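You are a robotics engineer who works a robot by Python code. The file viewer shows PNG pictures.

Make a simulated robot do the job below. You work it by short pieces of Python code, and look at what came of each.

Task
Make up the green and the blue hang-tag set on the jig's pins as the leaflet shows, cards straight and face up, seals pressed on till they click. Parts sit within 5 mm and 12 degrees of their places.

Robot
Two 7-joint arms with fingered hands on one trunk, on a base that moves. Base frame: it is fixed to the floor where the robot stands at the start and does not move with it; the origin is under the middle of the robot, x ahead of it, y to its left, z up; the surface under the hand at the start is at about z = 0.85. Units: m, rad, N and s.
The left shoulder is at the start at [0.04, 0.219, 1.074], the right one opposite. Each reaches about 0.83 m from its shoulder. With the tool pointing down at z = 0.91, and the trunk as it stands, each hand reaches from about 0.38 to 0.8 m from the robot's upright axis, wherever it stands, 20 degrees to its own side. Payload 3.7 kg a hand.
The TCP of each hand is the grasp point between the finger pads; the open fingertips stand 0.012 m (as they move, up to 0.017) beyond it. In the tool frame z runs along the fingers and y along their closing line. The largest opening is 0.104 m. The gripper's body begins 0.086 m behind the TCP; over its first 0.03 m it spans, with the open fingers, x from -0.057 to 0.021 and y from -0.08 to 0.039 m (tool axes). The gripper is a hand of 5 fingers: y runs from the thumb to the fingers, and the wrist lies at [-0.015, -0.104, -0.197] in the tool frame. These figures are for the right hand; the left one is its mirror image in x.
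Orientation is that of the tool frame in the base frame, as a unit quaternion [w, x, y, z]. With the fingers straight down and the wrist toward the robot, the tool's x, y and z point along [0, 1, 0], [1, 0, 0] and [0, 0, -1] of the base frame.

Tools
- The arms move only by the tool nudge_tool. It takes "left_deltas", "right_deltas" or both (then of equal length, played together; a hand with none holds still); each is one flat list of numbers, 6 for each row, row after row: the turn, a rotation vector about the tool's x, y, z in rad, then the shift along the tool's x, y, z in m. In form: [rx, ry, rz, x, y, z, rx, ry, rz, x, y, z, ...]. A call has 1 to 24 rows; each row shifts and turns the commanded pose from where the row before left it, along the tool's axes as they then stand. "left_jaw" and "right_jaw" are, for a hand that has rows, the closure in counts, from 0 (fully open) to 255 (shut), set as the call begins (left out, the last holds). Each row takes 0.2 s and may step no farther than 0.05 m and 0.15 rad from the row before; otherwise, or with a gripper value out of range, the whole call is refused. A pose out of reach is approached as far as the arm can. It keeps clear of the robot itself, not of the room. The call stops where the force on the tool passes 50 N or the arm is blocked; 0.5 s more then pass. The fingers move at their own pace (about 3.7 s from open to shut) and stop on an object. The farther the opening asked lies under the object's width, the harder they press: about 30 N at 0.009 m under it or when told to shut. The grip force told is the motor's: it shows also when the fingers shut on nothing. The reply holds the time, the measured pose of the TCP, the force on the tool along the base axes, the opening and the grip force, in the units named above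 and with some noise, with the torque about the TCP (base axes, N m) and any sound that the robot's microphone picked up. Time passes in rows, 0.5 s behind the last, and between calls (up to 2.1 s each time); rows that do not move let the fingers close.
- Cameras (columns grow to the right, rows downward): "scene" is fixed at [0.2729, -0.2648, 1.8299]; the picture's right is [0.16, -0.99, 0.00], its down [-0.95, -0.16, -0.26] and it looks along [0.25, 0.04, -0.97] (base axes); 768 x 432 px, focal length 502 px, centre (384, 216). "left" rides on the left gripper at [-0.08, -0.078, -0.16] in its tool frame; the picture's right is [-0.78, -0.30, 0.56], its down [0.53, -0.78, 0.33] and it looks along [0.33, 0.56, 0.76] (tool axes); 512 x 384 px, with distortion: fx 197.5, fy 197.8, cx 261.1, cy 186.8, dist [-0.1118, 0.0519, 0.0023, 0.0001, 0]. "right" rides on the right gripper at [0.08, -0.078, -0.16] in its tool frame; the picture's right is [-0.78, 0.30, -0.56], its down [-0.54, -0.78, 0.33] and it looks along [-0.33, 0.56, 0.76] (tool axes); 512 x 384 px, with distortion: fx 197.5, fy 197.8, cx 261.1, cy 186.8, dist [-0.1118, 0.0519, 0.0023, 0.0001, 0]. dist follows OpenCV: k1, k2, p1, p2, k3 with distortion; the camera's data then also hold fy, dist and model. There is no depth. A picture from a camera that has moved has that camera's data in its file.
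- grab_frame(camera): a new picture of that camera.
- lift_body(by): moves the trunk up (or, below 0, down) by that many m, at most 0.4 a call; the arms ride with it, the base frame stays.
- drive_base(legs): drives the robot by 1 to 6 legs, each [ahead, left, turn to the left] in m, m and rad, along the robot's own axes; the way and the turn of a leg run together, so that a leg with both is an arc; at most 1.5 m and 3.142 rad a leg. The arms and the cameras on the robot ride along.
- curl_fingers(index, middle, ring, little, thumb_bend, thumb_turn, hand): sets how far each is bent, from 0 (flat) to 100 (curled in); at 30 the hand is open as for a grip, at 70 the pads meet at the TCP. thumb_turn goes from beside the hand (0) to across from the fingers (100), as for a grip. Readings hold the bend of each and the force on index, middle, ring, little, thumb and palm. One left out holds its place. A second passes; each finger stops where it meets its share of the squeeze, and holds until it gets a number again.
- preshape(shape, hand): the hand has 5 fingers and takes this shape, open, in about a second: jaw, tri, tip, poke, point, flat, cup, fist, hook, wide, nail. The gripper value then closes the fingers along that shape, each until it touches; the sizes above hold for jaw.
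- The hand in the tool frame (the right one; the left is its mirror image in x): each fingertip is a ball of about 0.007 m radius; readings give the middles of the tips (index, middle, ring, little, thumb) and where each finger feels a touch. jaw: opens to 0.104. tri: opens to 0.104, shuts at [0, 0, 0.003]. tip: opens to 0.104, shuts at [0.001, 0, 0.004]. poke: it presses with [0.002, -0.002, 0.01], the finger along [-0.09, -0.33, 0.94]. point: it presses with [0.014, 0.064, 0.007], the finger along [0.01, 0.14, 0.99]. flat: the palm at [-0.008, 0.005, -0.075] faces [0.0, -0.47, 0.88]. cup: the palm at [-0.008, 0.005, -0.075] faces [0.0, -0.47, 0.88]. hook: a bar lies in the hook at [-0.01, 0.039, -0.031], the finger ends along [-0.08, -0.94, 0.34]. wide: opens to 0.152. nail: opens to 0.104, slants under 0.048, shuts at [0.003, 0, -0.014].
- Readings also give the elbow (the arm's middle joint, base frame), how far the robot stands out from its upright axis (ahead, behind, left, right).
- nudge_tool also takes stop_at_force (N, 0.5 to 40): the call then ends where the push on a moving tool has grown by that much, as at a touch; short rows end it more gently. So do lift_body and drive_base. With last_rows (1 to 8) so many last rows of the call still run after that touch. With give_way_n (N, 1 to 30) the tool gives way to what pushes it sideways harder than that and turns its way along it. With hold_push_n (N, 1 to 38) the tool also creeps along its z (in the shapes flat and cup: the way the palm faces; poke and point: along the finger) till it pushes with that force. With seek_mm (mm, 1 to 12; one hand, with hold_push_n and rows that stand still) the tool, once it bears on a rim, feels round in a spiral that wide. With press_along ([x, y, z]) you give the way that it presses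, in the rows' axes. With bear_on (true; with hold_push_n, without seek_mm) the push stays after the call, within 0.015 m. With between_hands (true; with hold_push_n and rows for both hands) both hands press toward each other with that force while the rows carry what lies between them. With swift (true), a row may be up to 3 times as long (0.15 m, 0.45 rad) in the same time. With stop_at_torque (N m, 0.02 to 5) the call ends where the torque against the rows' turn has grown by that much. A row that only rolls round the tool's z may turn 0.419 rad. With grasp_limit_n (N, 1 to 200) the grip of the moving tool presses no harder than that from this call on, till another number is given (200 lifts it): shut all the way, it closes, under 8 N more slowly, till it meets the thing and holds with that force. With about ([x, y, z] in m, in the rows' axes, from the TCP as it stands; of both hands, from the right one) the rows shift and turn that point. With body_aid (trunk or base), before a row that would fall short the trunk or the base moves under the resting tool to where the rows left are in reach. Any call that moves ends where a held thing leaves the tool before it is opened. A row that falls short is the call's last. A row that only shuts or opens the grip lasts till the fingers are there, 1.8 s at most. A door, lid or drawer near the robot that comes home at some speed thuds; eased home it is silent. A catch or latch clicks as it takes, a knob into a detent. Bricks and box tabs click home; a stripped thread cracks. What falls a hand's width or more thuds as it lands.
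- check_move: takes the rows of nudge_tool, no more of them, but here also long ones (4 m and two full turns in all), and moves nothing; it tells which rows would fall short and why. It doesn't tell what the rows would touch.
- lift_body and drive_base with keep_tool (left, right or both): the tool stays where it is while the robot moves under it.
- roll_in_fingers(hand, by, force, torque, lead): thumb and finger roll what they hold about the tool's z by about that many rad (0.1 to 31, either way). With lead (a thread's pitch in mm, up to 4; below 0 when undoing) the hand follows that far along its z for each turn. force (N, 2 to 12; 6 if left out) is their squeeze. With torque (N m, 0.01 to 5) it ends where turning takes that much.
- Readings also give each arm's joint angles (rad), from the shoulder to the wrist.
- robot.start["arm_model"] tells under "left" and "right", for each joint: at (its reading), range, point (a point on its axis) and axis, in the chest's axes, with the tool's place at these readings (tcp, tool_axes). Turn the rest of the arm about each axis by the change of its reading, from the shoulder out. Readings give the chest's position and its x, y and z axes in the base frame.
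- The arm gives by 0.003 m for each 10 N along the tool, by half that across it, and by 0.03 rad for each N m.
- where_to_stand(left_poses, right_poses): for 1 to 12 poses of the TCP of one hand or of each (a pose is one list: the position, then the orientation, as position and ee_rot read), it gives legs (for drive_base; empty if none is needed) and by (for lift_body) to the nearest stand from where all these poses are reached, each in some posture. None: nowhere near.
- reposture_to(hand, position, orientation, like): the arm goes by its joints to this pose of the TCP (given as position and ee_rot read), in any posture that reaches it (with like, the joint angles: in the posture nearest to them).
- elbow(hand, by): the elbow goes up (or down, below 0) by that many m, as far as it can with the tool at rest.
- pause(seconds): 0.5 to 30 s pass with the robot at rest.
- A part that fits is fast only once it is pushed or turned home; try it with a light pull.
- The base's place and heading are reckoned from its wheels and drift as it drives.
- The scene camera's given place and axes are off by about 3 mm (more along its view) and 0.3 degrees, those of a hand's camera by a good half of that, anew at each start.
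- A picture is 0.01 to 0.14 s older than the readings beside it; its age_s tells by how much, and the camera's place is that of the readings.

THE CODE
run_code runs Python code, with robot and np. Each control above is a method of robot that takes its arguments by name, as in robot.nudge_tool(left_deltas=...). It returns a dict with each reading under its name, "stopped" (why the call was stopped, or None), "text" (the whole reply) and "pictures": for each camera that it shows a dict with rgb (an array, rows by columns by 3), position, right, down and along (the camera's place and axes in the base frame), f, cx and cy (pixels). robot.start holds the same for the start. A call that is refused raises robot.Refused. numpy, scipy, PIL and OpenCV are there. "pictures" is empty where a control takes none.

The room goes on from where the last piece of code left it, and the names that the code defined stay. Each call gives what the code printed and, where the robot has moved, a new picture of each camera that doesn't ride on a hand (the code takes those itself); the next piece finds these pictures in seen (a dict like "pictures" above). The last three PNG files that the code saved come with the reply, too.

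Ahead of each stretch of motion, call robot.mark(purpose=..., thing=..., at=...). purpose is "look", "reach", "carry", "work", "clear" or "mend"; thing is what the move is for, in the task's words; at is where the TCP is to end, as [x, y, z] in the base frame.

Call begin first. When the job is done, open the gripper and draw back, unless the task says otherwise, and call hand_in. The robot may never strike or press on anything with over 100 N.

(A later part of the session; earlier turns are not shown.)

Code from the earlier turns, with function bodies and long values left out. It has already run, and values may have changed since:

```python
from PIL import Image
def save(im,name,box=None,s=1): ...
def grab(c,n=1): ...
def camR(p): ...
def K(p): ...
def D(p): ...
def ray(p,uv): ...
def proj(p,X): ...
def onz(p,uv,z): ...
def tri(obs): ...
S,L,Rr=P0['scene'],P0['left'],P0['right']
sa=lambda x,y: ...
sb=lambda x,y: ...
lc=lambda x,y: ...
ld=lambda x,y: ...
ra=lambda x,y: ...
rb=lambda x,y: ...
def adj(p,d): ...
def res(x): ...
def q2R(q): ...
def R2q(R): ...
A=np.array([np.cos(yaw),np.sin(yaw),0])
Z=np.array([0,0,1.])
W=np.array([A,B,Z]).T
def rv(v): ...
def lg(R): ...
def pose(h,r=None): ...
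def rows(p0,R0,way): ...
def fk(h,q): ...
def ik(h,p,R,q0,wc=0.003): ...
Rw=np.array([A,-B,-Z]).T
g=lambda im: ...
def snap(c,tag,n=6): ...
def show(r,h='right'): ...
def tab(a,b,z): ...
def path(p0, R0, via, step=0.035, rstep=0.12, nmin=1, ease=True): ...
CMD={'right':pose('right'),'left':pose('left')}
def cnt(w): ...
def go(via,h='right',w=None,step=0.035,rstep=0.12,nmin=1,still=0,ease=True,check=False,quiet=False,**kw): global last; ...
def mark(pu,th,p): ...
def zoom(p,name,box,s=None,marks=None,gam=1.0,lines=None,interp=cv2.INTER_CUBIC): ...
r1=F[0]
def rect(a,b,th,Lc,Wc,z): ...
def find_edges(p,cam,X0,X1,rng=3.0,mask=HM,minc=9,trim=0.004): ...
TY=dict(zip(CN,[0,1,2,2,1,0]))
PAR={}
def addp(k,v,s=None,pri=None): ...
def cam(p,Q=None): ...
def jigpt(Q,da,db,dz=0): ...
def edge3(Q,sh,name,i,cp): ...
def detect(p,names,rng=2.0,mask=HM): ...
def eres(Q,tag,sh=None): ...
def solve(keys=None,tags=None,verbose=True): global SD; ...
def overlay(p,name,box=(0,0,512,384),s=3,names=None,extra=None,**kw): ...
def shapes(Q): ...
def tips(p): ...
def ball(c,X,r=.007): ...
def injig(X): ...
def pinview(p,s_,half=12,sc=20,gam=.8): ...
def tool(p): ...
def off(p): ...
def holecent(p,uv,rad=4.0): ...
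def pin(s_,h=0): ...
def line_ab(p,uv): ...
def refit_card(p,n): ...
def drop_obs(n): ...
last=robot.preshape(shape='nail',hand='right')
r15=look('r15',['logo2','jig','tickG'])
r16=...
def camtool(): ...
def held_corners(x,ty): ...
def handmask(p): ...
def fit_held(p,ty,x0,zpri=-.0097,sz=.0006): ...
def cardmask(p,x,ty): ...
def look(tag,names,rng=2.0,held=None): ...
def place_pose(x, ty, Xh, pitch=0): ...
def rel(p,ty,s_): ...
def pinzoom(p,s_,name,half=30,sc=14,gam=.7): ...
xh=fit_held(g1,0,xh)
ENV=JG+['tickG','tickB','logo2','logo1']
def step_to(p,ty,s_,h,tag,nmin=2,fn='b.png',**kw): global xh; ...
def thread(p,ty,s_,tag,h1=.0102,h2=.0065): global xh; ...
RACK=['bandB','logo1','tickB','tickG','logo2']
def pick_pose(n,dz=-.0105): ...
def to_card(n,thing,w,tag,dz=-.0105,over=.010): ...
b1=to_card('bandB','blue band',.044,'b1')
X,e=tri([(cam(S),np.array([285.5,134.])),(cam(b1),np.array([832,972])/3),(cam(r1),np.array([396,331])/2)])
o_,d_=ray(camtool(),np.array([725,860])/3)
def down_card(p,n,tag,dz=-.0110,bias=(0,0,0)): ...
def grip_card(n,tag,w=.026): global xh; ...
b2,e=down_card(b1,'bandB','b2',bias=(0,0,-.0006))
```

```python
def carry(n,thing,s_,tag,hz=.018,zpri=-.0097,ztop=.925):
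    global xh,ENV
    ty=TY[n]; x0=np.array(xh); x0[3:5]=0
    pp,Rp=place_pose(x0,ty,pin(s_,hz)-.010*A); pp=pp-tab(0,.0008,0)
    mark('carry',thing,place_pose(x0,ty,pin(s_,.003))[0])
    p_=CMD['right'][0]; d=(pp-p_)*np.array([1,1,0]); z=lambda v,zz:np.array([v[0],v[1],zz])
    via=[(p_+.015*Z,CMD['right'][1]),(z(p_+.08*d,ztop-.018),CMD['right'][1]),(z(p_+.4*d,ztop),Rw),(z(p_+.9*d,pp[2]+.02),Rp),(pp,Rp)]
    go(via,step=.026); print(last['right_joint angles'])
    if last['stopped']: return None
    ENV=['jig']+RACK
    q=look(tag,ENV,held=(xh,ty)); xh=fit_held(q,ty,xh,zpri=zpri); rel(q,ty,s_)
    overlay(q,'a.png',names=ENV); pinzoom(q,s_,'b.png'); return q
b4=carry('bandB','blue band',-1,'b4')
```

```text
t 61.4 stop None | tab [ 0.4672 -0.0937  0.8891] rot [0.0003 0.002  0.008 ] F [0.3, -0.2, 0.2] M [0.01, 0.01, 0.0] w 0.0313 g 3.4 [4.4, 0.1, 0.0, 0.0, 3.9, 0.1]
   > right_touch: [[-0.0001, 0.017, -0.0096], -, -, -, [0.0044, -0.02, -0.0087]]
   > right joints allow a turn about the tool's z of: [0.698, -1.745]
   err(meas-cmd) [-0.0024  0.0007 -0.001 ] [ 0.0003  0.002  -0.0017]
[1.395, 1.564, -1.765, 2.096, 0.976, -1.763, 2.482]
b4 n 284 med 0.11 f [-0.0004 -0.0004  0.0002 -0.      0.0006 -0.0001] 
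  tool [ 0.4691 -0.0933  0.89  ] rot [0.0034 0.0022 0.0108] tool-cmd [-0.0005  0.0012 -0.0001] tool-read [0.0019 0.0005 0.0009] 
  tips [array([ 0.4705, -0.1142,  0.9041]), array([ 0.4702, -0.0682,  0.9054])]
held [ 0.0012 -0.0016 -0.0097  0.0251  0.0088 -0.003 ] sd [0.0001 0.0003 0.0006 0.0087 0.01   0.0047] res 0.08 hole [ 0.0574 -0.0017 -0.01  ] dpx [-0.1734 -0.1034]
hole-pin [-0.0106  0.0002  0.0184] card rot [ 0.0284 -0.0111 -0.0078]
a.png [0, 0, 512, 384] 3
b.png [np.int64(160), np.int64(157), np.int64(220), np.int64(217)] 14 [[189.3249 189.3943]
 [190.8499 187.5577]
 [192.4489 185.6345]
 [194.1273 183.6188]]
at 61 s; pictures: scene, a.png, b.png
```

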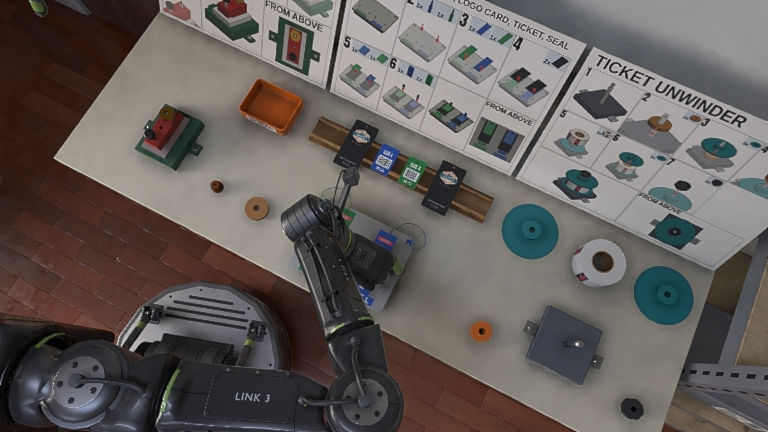

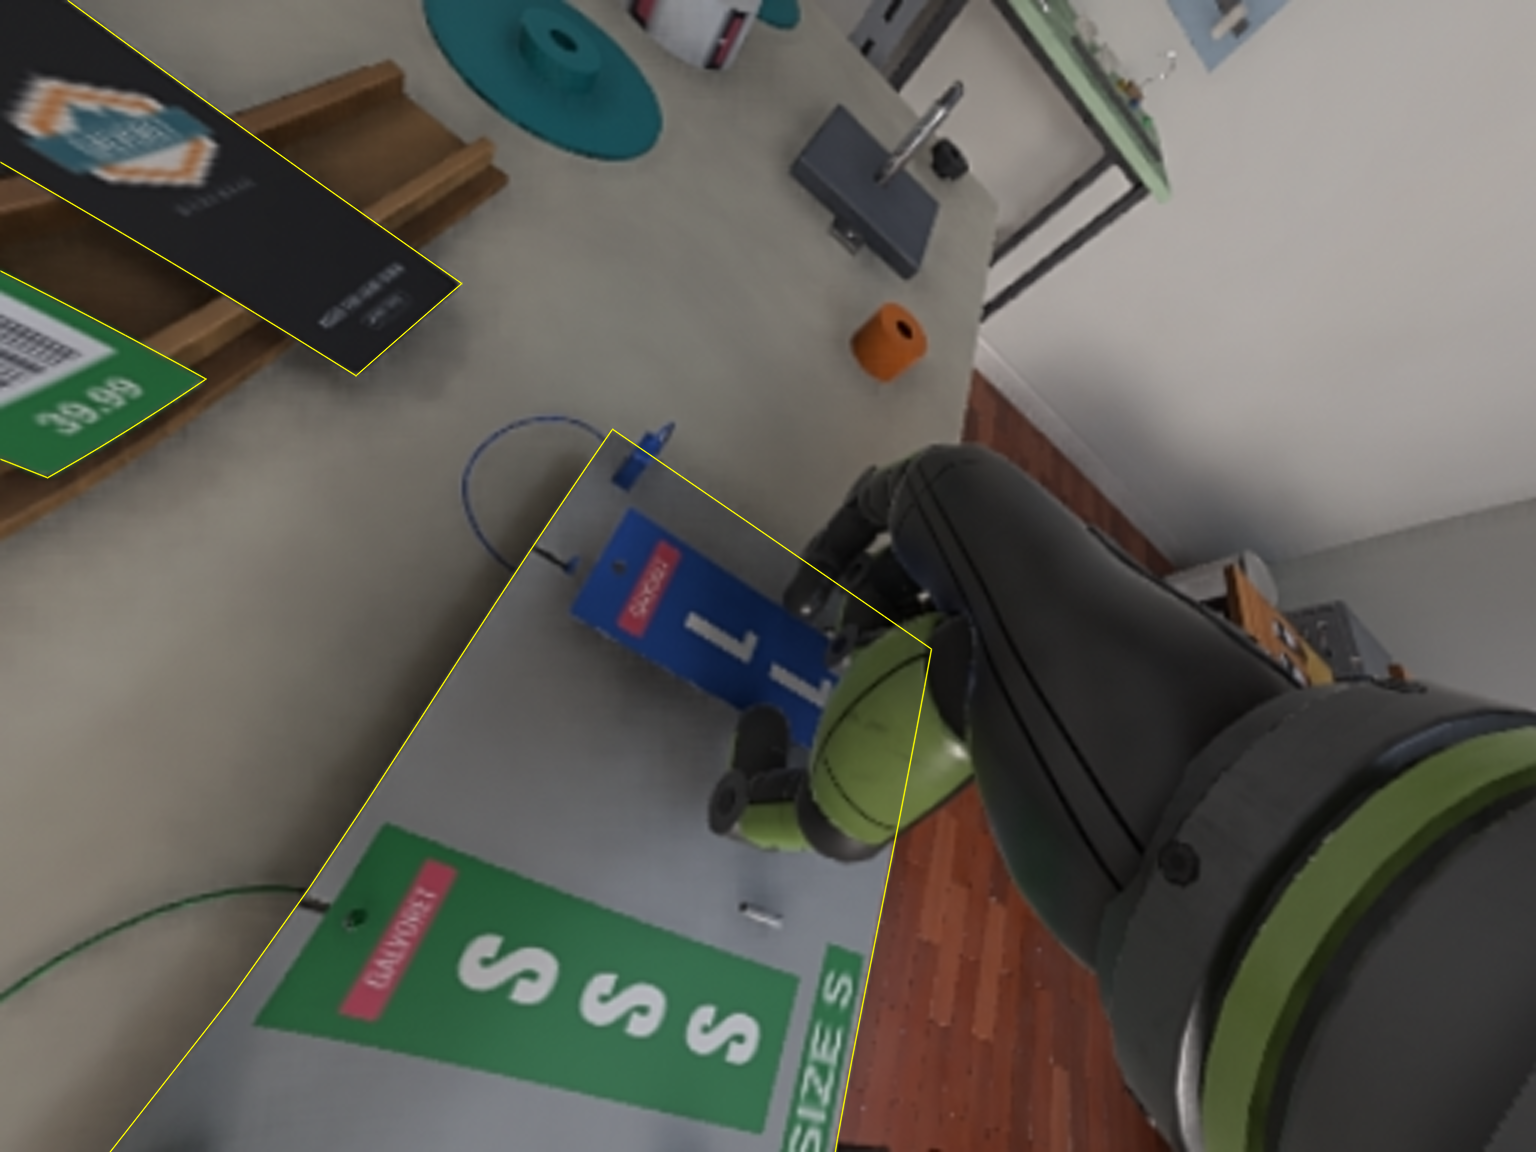

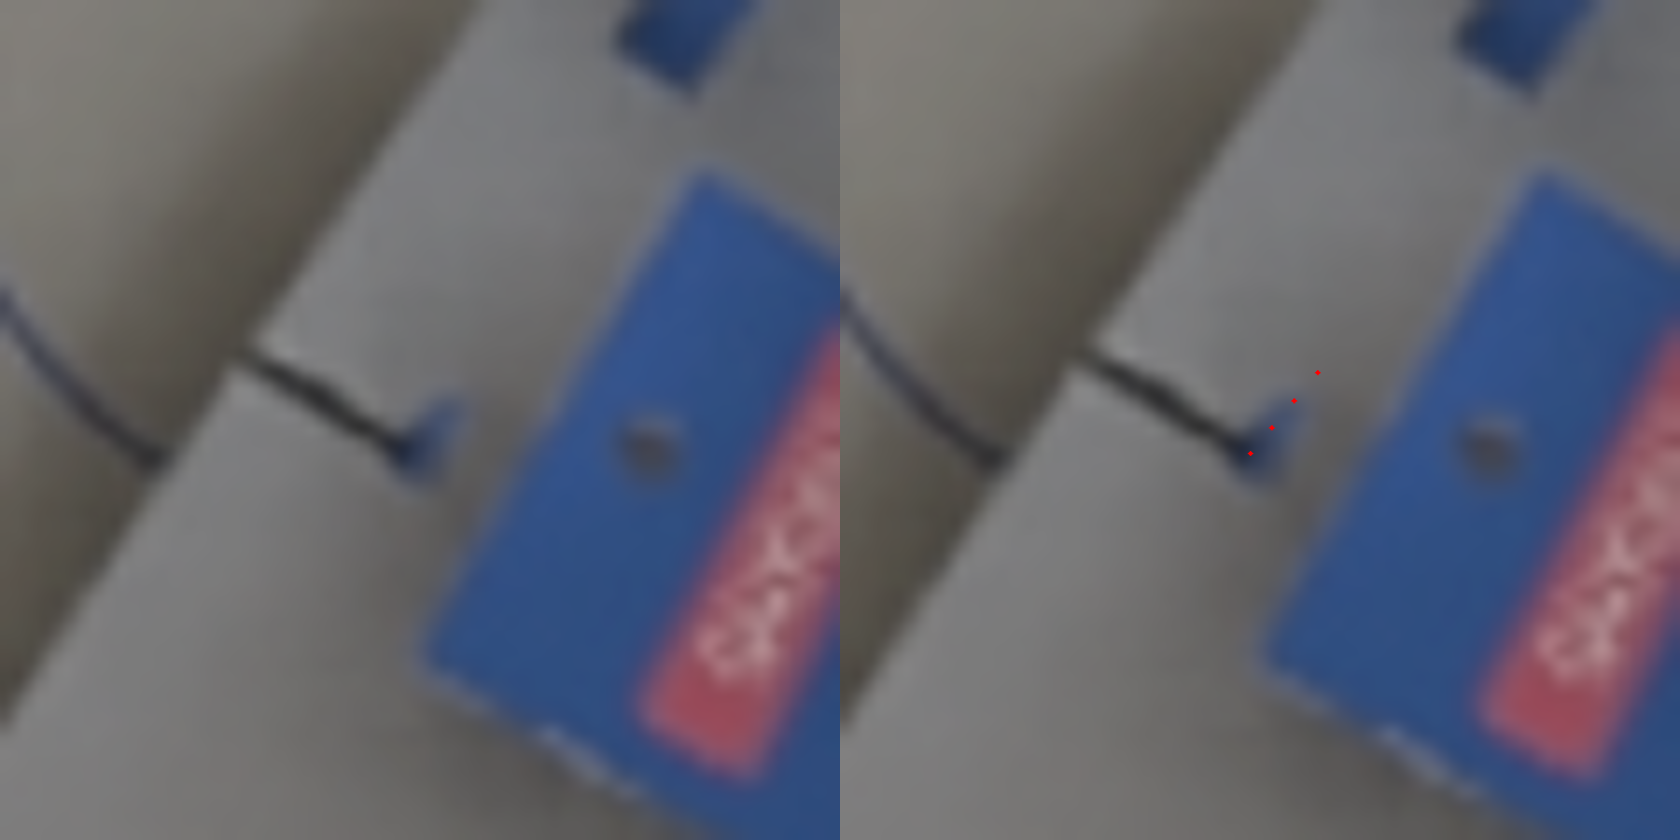

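```python
def pin(s_,h=0): return jigpt(PAR,.0659,s_*.048,h)
b5=step_to(b4,0,-1,.0125,'b5',nmin=3)
```

```text
hole-pin [-0.0103  0.0002  0.0184] card rot [ 0.0284 -0.0111 -0.0078]
t 62.5 stop None | tab [ 0.4786 -0.0923  0.8832] rot [0.0003 0.002  0.008 ] F [0.0, -0.2, -0.9] M [-0.02, 0.02, -0.02] w 0.0313 g 3.1 [4.4, 0.1, 0.0, 0.0, 3.9, 0.0]
   > right_touch: [[-0.0008, 0.0165, -0.0087], -, -, -, [0.0041, -0.0198, -0.009]]
   > right joints allow a turn about the tool's z of: [0.698, -1.745]
   err(meas-cmd) [-0.0013  0.0024 -0.001 ] [ 0.0003  0.002  -0.0017]
b5 n 276 med 0.09 f [-0.0012  0.0003 -0.0004 -0.0013 -0.0003 -0.0008] 
  tool [ 0.4805 -0.0928  0.8846] rot [0.0026 0.0009 0.0113] tool-cmd [0.0006 0.0019 0.0004] tool-read [ 0.0019 -0.0005  0.0014] 
  tips [array([ 0.482 , -0.1137,  0.8988]), array([ 0.4817, -0.0677,  0.9   ])]
held [ 0.0014 -0.0016 -0.0097  0.0251  0.0218 -0.0079] sd [0.0001 0.0003 0.0006 0.0087 0.0098 0.0046] res 0.09 hole [ 0.0575 -0.0021 -0.0107] dpx [-0.1855  0.0215]
hole-pin [0.0013 0.001  0.0136] card rot [ 0.0276 -0.0229 -0.0033]
b.png [np.int64(174), np.int64(162), np.int64(234), np.int64(222)] 14 [[202.8868 193.92  ]
 [204.7449 192.1798]
 [206.6927 190.3574]
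 [208.7366 188.4472]]
at 63 s; pictures: scene, b.png
```

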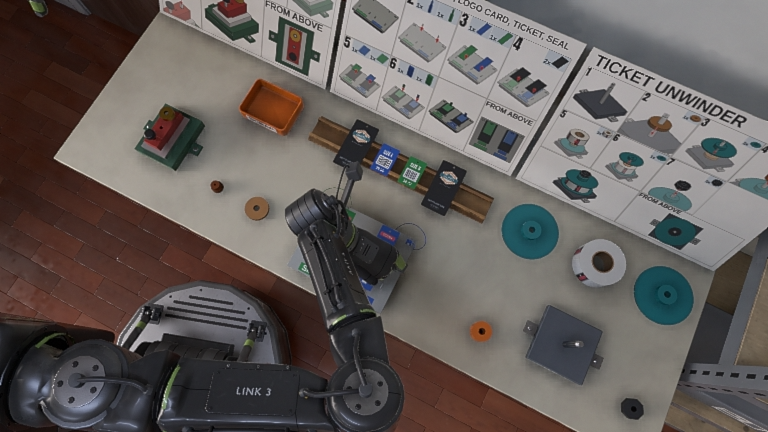

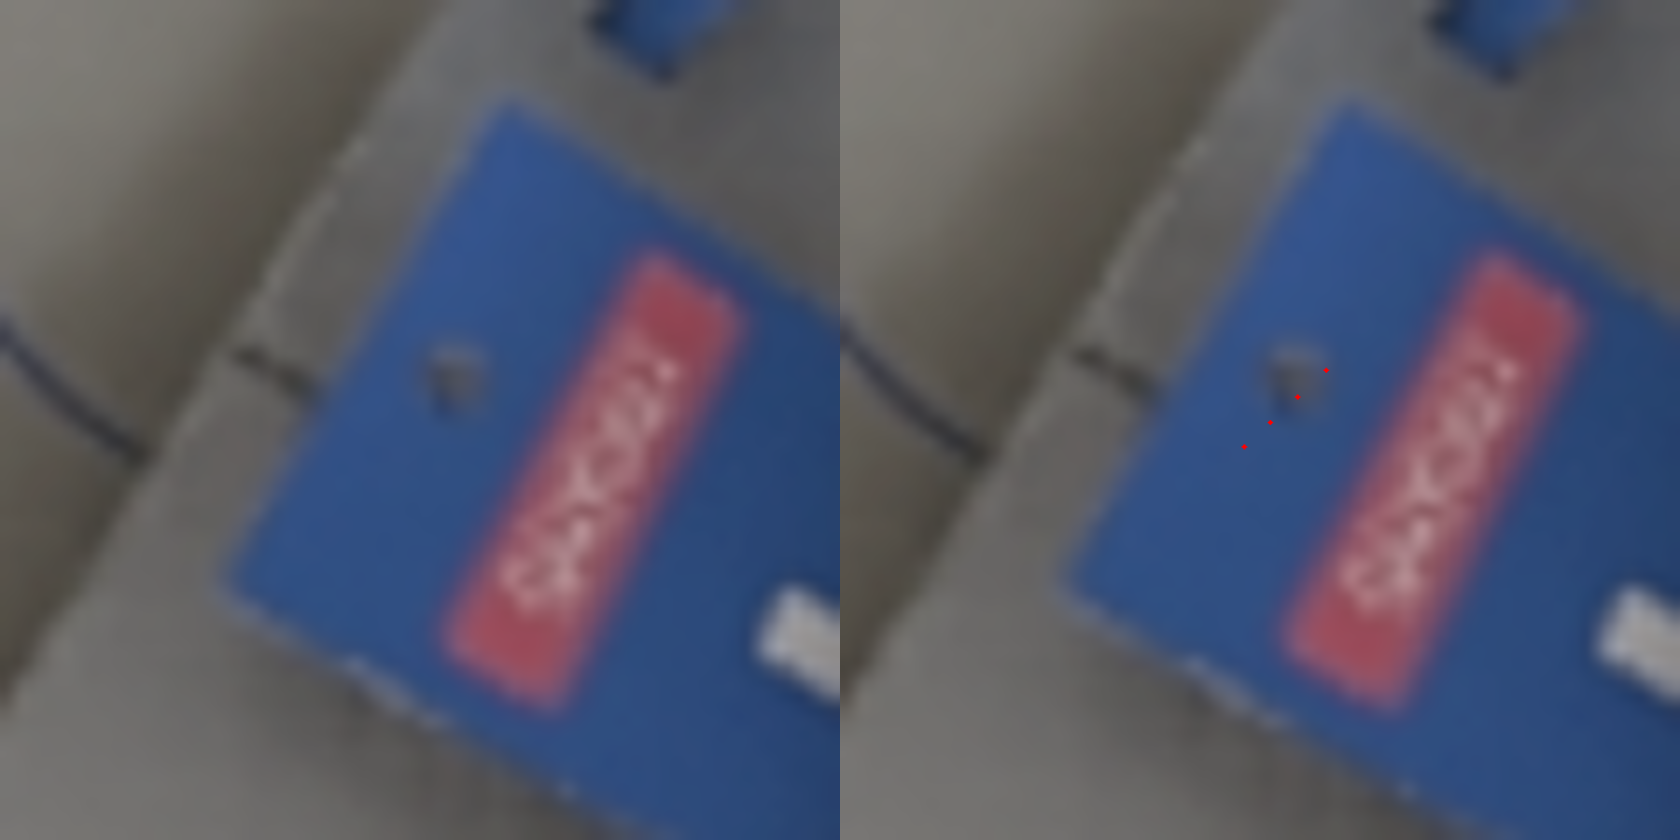

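```python
def thread(p,ty,s_,tag,h1=.0104,h2=.0065,bias=(0,0)):
    global xh
    d=rel(p,ty,s_); p1=CMD['right'][0]+W@(np.array([*bias,min(h1,d[2]-.0003)])-d); p2=CMD['right'][0]+W@(np.array([*bias,h2])-d)
    go([(p1,CMD['right'][1]),(p2,CMD['right'][1])],step=.0018,ease=False)
    hu0=p['hu']
    q=look(tag,ENV,held=(xh,ty)); fit_held(q,ty,xh,zpri=xh[2]); rel(q,ty,s_); print('hole px shift',q['hu']-hu0); pinzoom(q,s_,'b.png')
    Image.fromarray(np.hstack([zoom(x,None,(180,160,290,290),7,gam=.7) for x in (p,q)])).save('a.png')
    return q
b6=thread(b5,0,-1,'b6',bias=(0,.0006))
```

```text
hole-pin [0.0013 0.001  0.0136] card rot [ 0.0276 -0.0229 -0.0033]
t 63.8 stop None | tab [ 0.4771 -0.0935  0.8776] rot [0.0003 0.002  0.0103] F [0.3, -0.4, -0.7] M [0.0, -0.02, 0.02] w 0.0313 g 3.1 [4.5, 0.0, 0.0, 0.0, 3.7, 0.1]
   > right_touch: [[-0.0003, 0.0169, -0.0086], -, -, -, [0.0043, -0.0194, -0.0091]]
   > right joints allow a turn about the tool's z of: [0.698, -1.745]
   err(meas-cmd) [-0.0016  0.0015  0.0005] [0.0003 0.002  0.0006]
b6 n 241 med 0.12 f [-0.0005  0.0003 -0.0003  0.001  -0.0003 -0.0008] 
  tool [ 0.4781 -0.0936  0.8771] rot [0.0041 0.001  0.0114] tool-cmd [-0.0006  0.0014 -0.    ] tool-read [ 0.001  -0.0001 -0.0005] 
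  tips [array([ 0.4795, -0.1146,  0.8912]), array([ 0.4793, -0.0686,  0.8925])]
held [ 0.0013 -0.0017 -0.0099  0.0293  0.0181 -0.0071] sd [0.0001 0.0003 0.0006 0.0086 0.01   0.0048] res 0.14 hole [ 0.0574 -0.0021 -0.0107] dpx [-0.5067 -0.4699]
hole-pin [-0.0013  0.0001  0.0061] card rot [ 0.0333 -0.0193 -0.0044]
hole px shift [0.4226 0.534 ]
b.png [np.int64(174), np.int64(158), np.int64(234), np.int64(218)] 14 [[202.7927 190.5828]
 [204.7264 188.694 ]
 [206.7576 186.7124]
 [208.8937 184.631 ]]
at 64 s; pictures: scene, b.png, a.png
```

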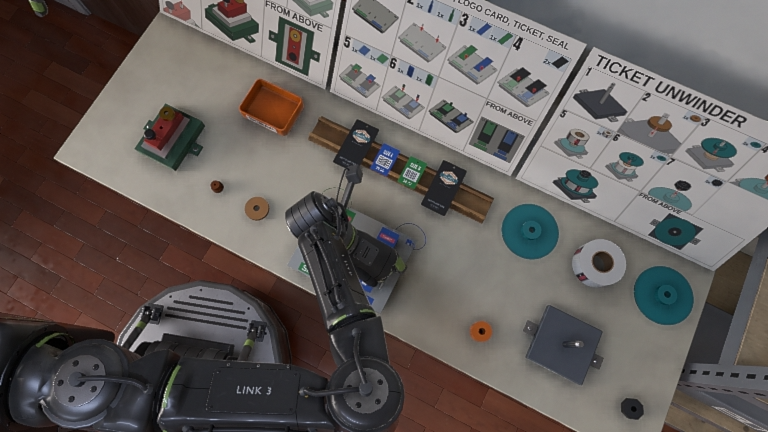

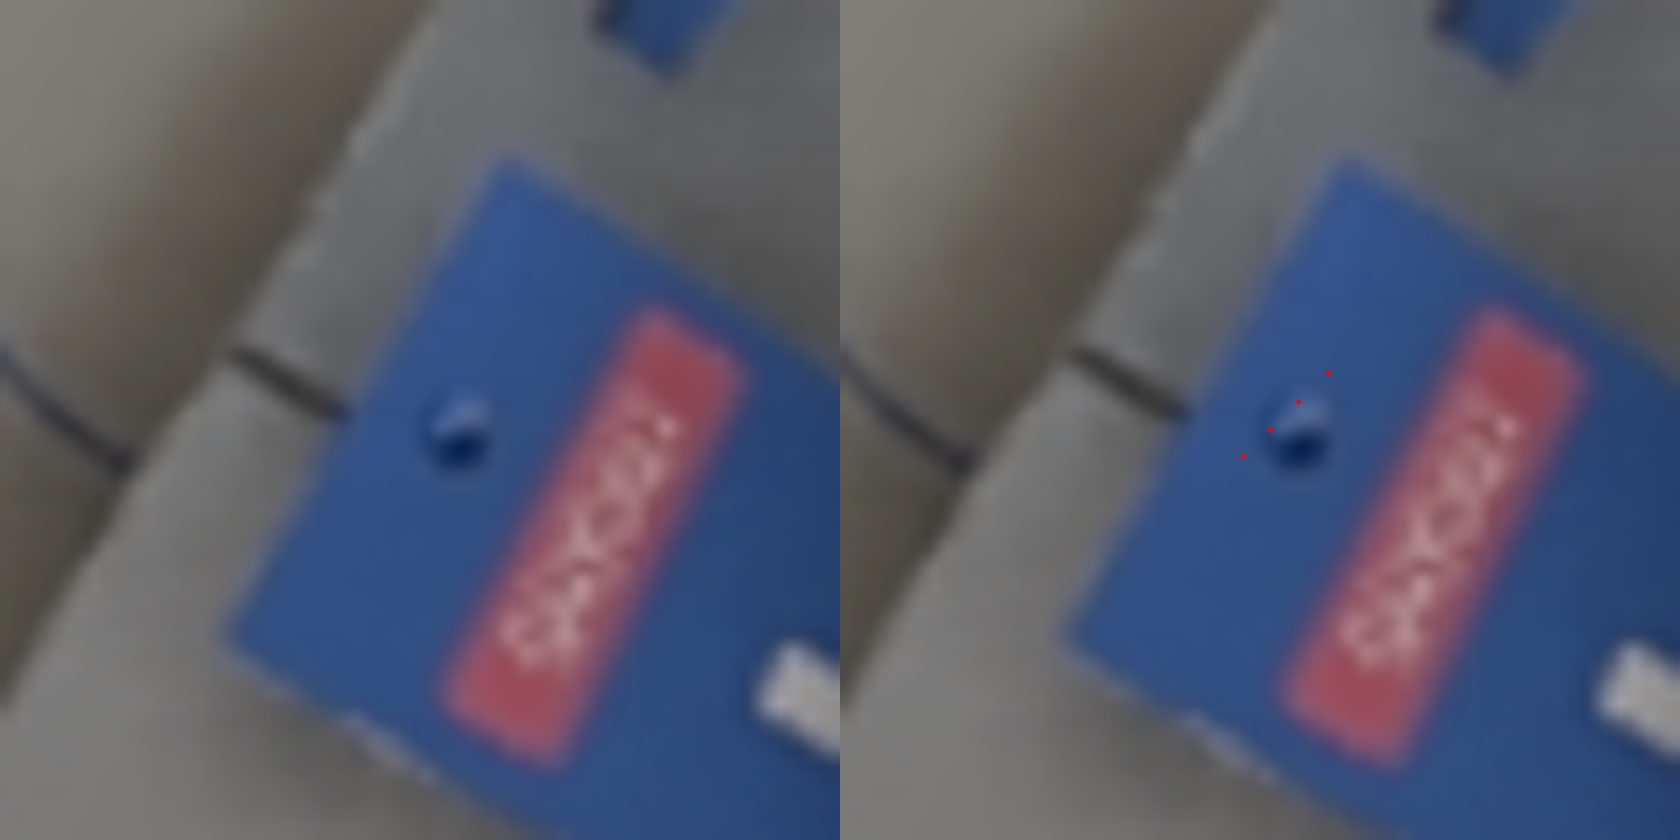

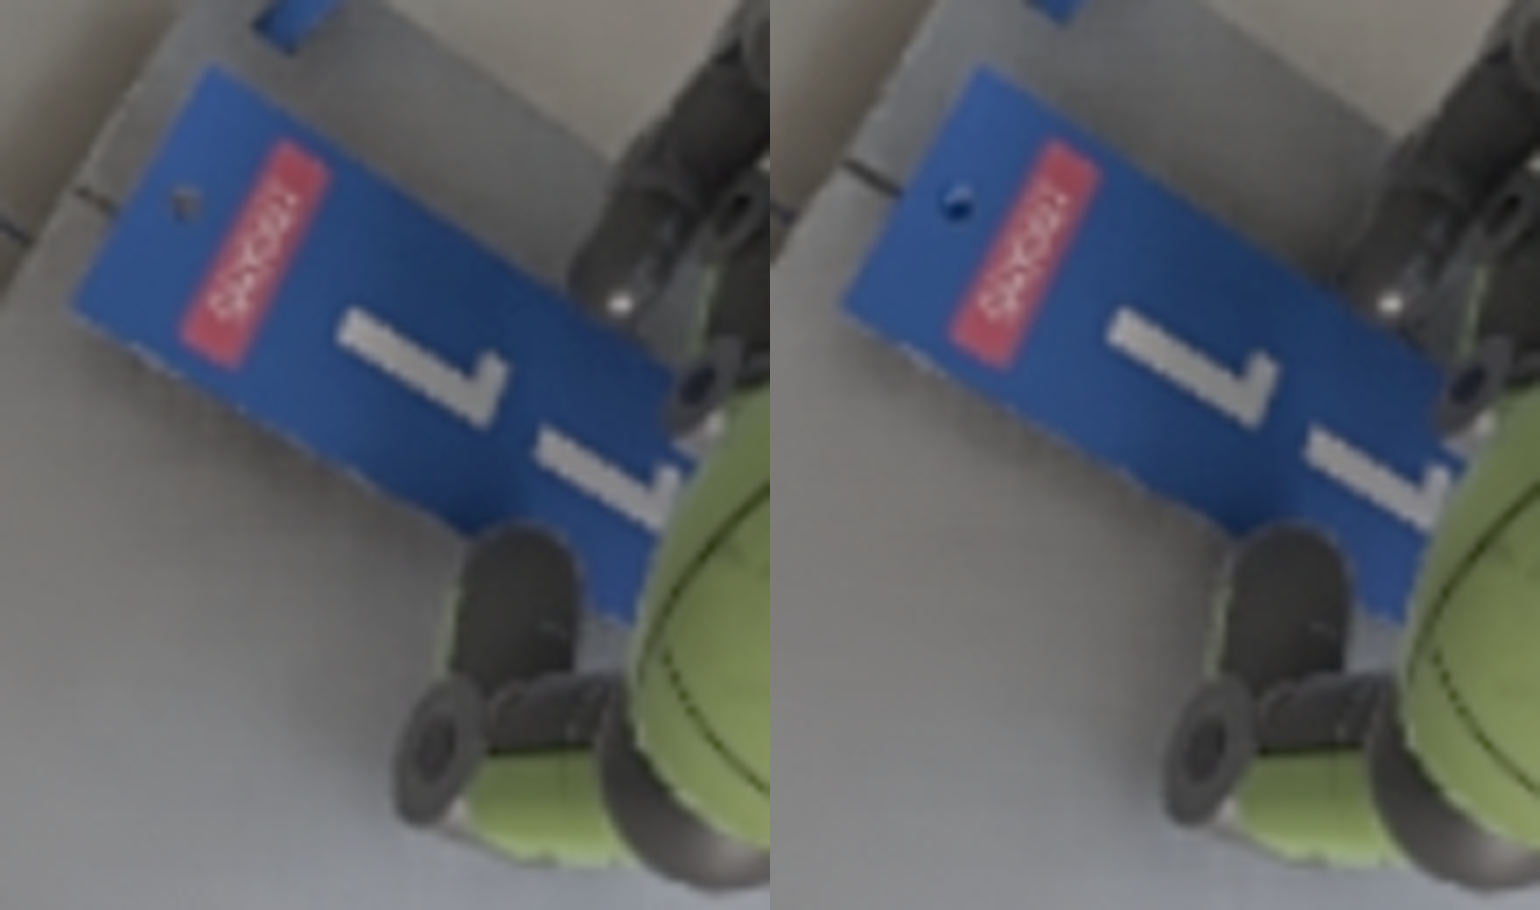

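```python
def lower(p,ty,s_,tag,h=.0025,gain=.5):
    d=rel(p,ty,s_)
    go([(CMD['right'][0]+W@np.array([-gain*d[0],-gain*d[1],h-d[2]]),CMD['right'][1])],step=.002,stop_at_force=2.5)
    q=look(tag,ENV,held=(xh,ty)); fit_held(q,ty,xh,zpri=xh[2]); d=rel(q,ty,s_); pinzoom(q,s_,'b.png'); return q,d
def release(p,thing,tag,ty,w=.047):
    mark('clear',thing,CMD['right'][0]+.03*Z)
    go([],w=w,still=1); print(last['right_fingertips'][0],last['right_fingertips'][4])
    q=look(tag,ENV,held=(xh,ty))
    Image.fromarray(np.hstack([zoom(x,None,(180,160,290,290),7,gam=.7) for x in (p,q)])).save('a.png'); return q
b7,d=lower(b6,0,-1,'b7',h=.003)
if d[2]<.0045 and not last['stopped']: b8=release(b7,'blue band','b8',0)
```

```text
hole-pin [-0.0013  0.0001  0.0061] card rot [ 0.0333 -0.0193 -0.0044]
t 64.8 stop None | tab [ 0.4797 -0.0943  0.8738] rot [0.0003 0.002  0.008 ] F [0.5, 0.0, 0.4] M [-0.02, 0.0, -0.06] w 0.0313 g 3.3 [4.5, 0.0, 0.1, 0.1, 3.8, 0.0]
   > right_touch: [[-0.0004, 0.0172, -0.0083], -, -, -, [0.0039, -0.0195, -0.0087]]
   > right joints allow a turn about the tool's z of: [0.698, -1.745]
   err(meas-cmd) [ 0.0003  0.0008 -0.0002] [ 0.0003  0.002  -0.0017]
b7 n 237 med 0.09 f [ 0.0002 -0.0004 -0.0003  0.0007  0.0001 -0.0001] 
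  tool [ 0.4799 -0.0939  0.874 ] rot [0.0038 0.0013 0.0104] tool-cmd [0.0006 0.0012 0.    ] tool-read [0.0002 0.0003 0.0002] 
  tips [array([ 0.4814, -0.1149,  0.8882]), array([ 0.481 , -0.0689,  0.8894])]
held [ 0.0014 -0.0014 -0.0094  0.0263  0.018  -0.0053] sd [0.0001 0.0003 0.0006 0.0087 0.0102 0.0048] res 0.11 hole [ 0.0575 -0.0017 -0.0102] dpx [0.197  0.2783]
hole-pin [ 0.0006 -0.0005  0.0025] card rot [ 0.03   -0.0194 -0.0051]
b.png [np.int64(177), np.int64(158), np.int64(237), np.int64(218)] 14 [[205.6671 190.8126]
 [207.6955 188.9034]
 [209.8272 186.8993]
 [212.0701 184.7931]]
t 66.1 stop None | tab [ 0.4795 -0.0944  0.8743] rot [0.0003 0.002  0.008 ] F [-0.7, 0.1, 1.6] M [0.04, 0.03, 0.0] w 0.048 g 0.0 [0.1, 0.0, 0.0, 0.0, 1.1, 0.0]
   > right_mean force: [0.03, -0.05, 0.52]
   > right_touch: [-, -, -, -, [-0.003, -0.0263, -0.0051]]
   > right joints allow a turn about the tool's z of: [0.698, -1.745]
   err(meas-cmd) [0.0002 0.0007 0.0003] [ 0.0003  0.002  -0.0017]
[0.0011, 0.0318, -0.0134] [0.0014, -0.0312, -0.0138]
b8 n 238 med 0.1 f [-0.0008 -0.0001  0.0011  0.     -0.0003  0.0001] 
  tool [ 0.4798 -0.0938  0.8747] rot [0.0024 0.0013 0.0113] tool-cmd [0.0005 0.0013 0.0007] tool-read [0.0003 0.0006 0.0004] 
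  tips [array([ 0.4805, -0.1256,  0.888 ]), array([ 0.4815, -0.0626,  0.8886])]
at 66 s; pictures: scene, b.png, a.png
```

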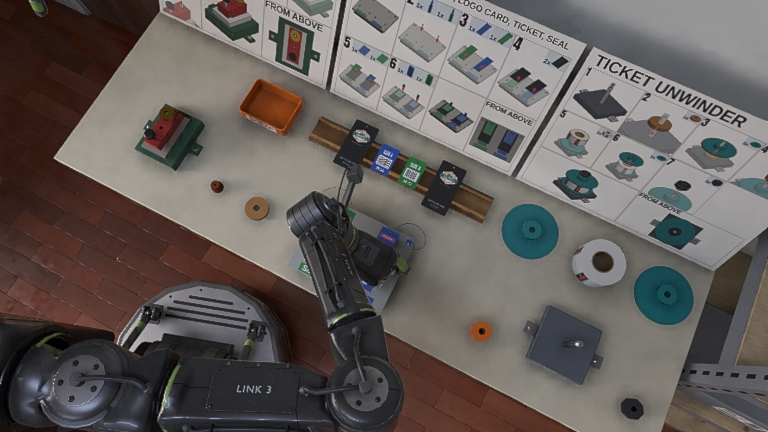

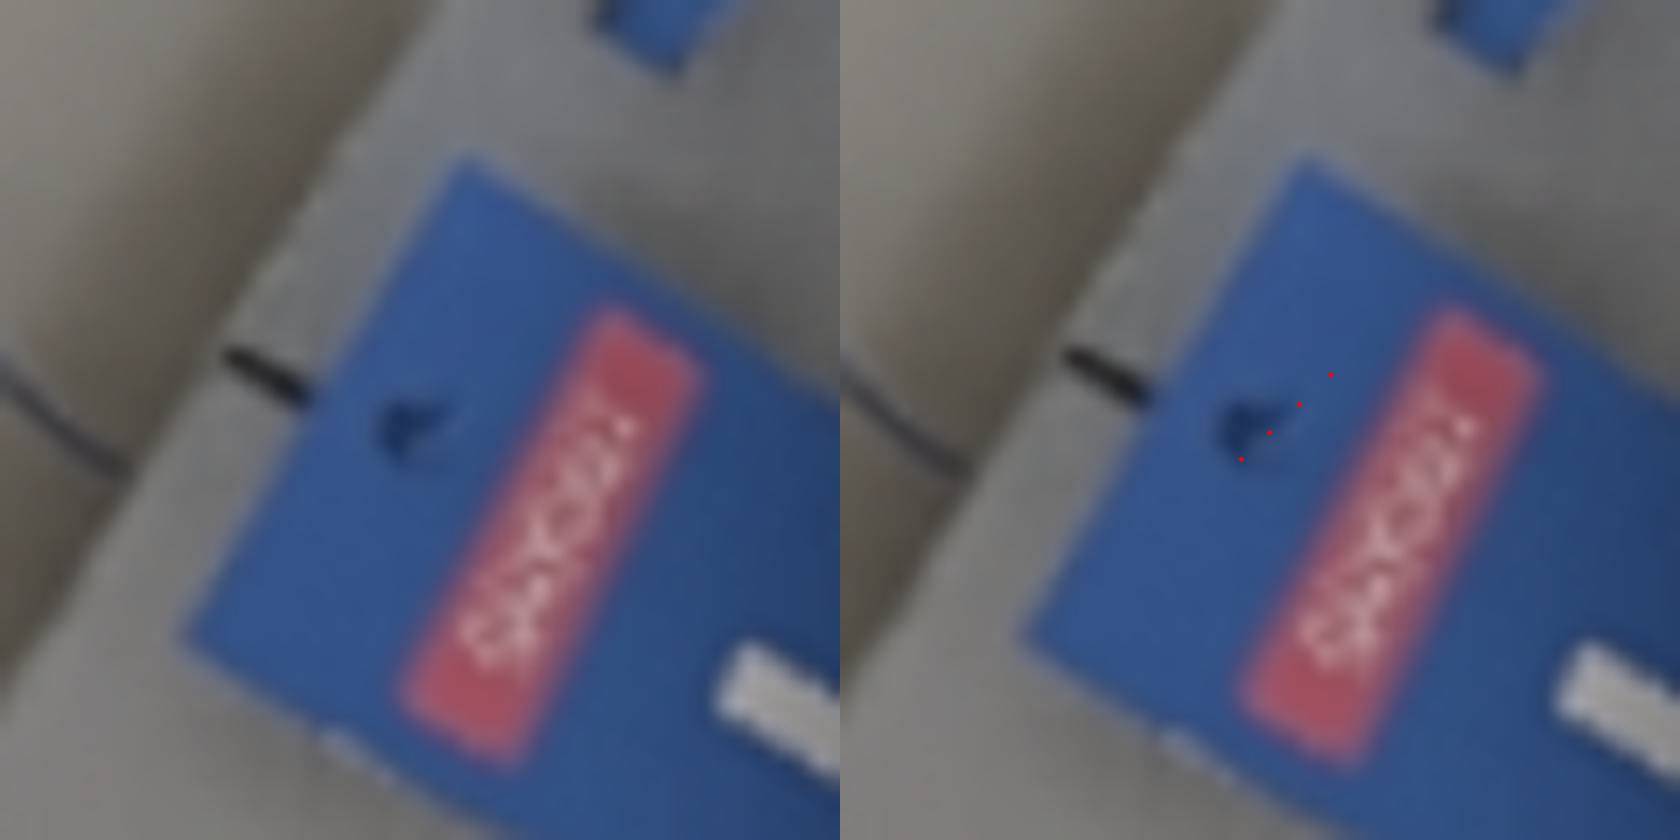

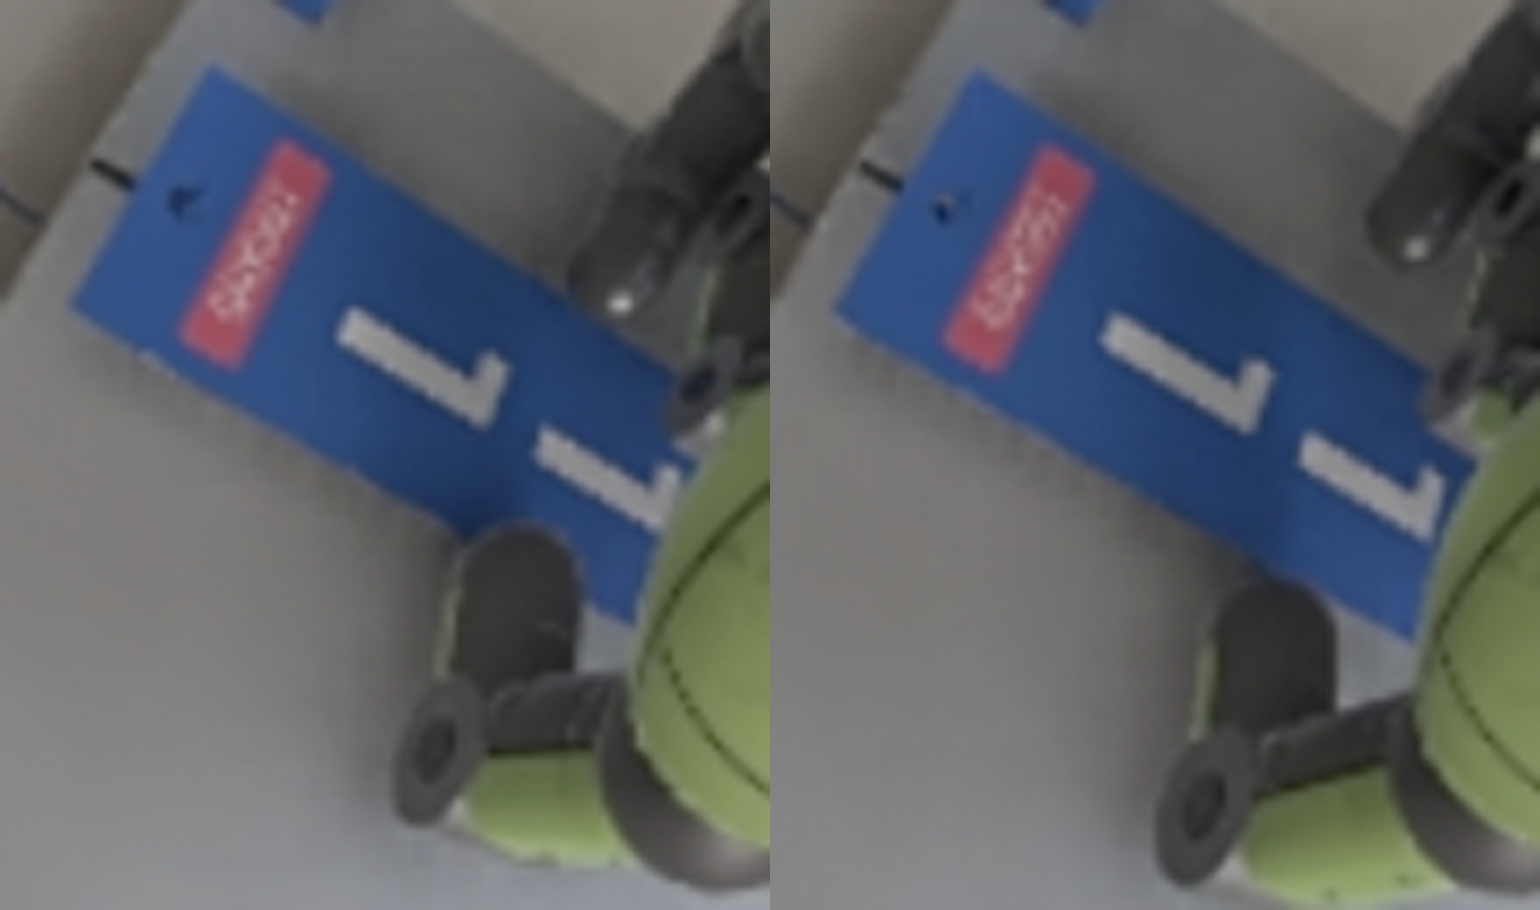

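```python
tgt,Rc=pick_pose('logo2',0); p_=CMD['right'][0]; mark('reach','logo card for the green set',tgt)
d=(tgt-p_)*np.array([1,1,0]); zz=lambda v,z_:np.array([v[0],v[1],z_])
def fing(): 
    f=np.array(last['right_fingertips']); print('   w',last['right_width'],f[0],f[4],'dist',round(f[0][1]-f[4][1],4),last['right_bend'])
go([(p_+.012*Z,Rw),(zz(p_+.12*d,.918),Rw)],step=.025); fing()
go([(zz(p_+.4*d,.935),Rw)],w=.051,step=.025); fing(); n51=look('n51',ENV)
go([(zz(p_+.8*d,.925),Rw)],w=.057,step=.025); fing(); n57=look('n57',ENV)
go([(zz(p_+d,.888),Rc)],w=.061,step=.02); fing(); n61=look('n61',ENV)
Image.fromarray(np.hstack([zoom(p,None,(220,160,300,300),7,gam=.5,lines=[ball(cam(p),x) for x in tips(p)]) for p in (n51,n57,n61)])).save('a.png')
overlay(n51,'b.png',names=ENV);
```

```text
t 67.4 stop None | tab [ 0.5009 -0.1017  0.9174] rot [ 0.002  -0.0003  0.0021] F [0.1, 0.1, -0.3] M [-0.01, -0.01, -0.02] w 0.0483 g 0.0 [0.0, 0.0, 0.1, 0.0, 0.0, 0.1]
   > right joints allow a turn about the tool's z of: [0.873, -1.745]
   err(meas-cmd) [-0.0017 -0.0005 -0.0006] [ 0.002  -0.0003  0.0021]
   w 0.0483 [ 0.0011  0.0318 -0.0134] [ 0.0013 -0.0322 -0.0141] dist 0.064 [60.0, 93.0, 95.0, 96.0, 39.0, 100.0]
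t 68.7 stop None | tab [ 0.5569 -0.1148  0.9367] rot [ 0.002  -0.0003  0.0021] F [-0.1, -0.9, 0.1] M [0.01, 0.02, -0.01] w 0.0509 g 0.0 [0.0, 0.1, 0.0, 0.1, 0.0, 0.1]
   > right joints allow a turn about the tool's z of: [1.047, -4.712]
   err(meas-cmd) [0.0001 0.0005 0.0017] [ 0.002  -0.0003  0.0021]
   w 0.0509 [ 0.0002  0.0332 -0.0123] [ 0.0003 -0.0329 -0.0116] dist 0.0661 [57.0, 93.0, 95.0, 96.0, 38.0, 100.0]
n51 n 533 med 0.09 f [ 0.0002  0.0001  0.0003  0.0001 -0.0003  0.0005] 
  tool [ 0.5572 -0.1142  0.9362] rot [ 0.0047 -0.0002  0.0013] tool-cmd [0.0004 0.0011 0.0012] tool-read [ 0.0004  0.0006 -0.0005] 
  tips [array([ 0.5574, -0.1475,  0.9483]), array([ 0.5576, -0.0814,  0.9479])]
t 70.2 stop None | tab [ 0.6341 -0.1341  0.9238] rot [ 0.002  -0.0003  0.0021] F [0.1, 0.3, 0.2] M [0.02, 0.0, -0.04] w 0.0568 g 0.0 [0.0, 0.1, 0.1, 0.0, 0.1, 0.1]
   > right joints allow a turn about the tool's z of: [1.047, -2.967]
   err(meas-cmd) [-0.0001  0.0013 -0.0012] [ 0.002  -0.0003  0.0021]
   w 0.0568 [ 0.0003  0.0349 -0.0071] [ 0.0001 -0.037  -0.0082] dist 0.0719 [52.0, 93.0, 95.0, 96.0, 38.0, 100.0]
n57 n 485 med 0.09 f [-0.0004 -0.0007 -0.0006  0.0005 -0.0008  0.0001] 
  tool [ 0.6355 -0.1331  0.925 ] rot [0.005  0.0013 0.0016] tool-cmd [ 0.0012  0.0023 -0.    ] tool-read [0.0013 0.001  0.0012] 
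  tips [array([ 0.6357, -0.1681,  0.9319]), array([ 0.6356, -0.0962,  0.9334])]
t 71.5 stop None | tab [ 0.6712 -0.1442  0.8873] rot [-0.002   0.0003  0.0021] F [0.3, 0.5, 0.6] M [0.03, -0.01, 0.0] w 0.0612 g 0.2 [0.0, 0.0, 0.0, 0.0, 0.0, 0.0]
   > right joints allow a turn about the tool's z of: [0.524, -1.571]
   err(meas-cmd) [-0.0018  0.0013 -0.0007] [-0.002   0.0003 -0.0011]
   w 0.0612 [-0.0004  0.0382 -0.0044] [-0.0005 -0.0386 -0.005 ] dist 0.0768 [50.0, 93.0, 95.0, 96.0, 38.0, 100.0]
n61 n 299 med 0.09 f [-0.0005  0.001  -0.0002 -0.0006 -0.0003 -0.0005] 
  tool [ 0.6735 -0.1446  0.8875] rot [0.0006 0.0013 0.0021] tool-cmd [ 0.0005  0.0009 -0.0005] tool-read [ 0.0023 -0.0004  0.0002] 
  tips [array([ 0.673 , -0.1828,  0.8919]), array([ 0.6731, -0.106 ,  0.8925])]
b.png [0, 0, 512, 384] 3
at 71 s; pictures: scene, a.png, b.png
```

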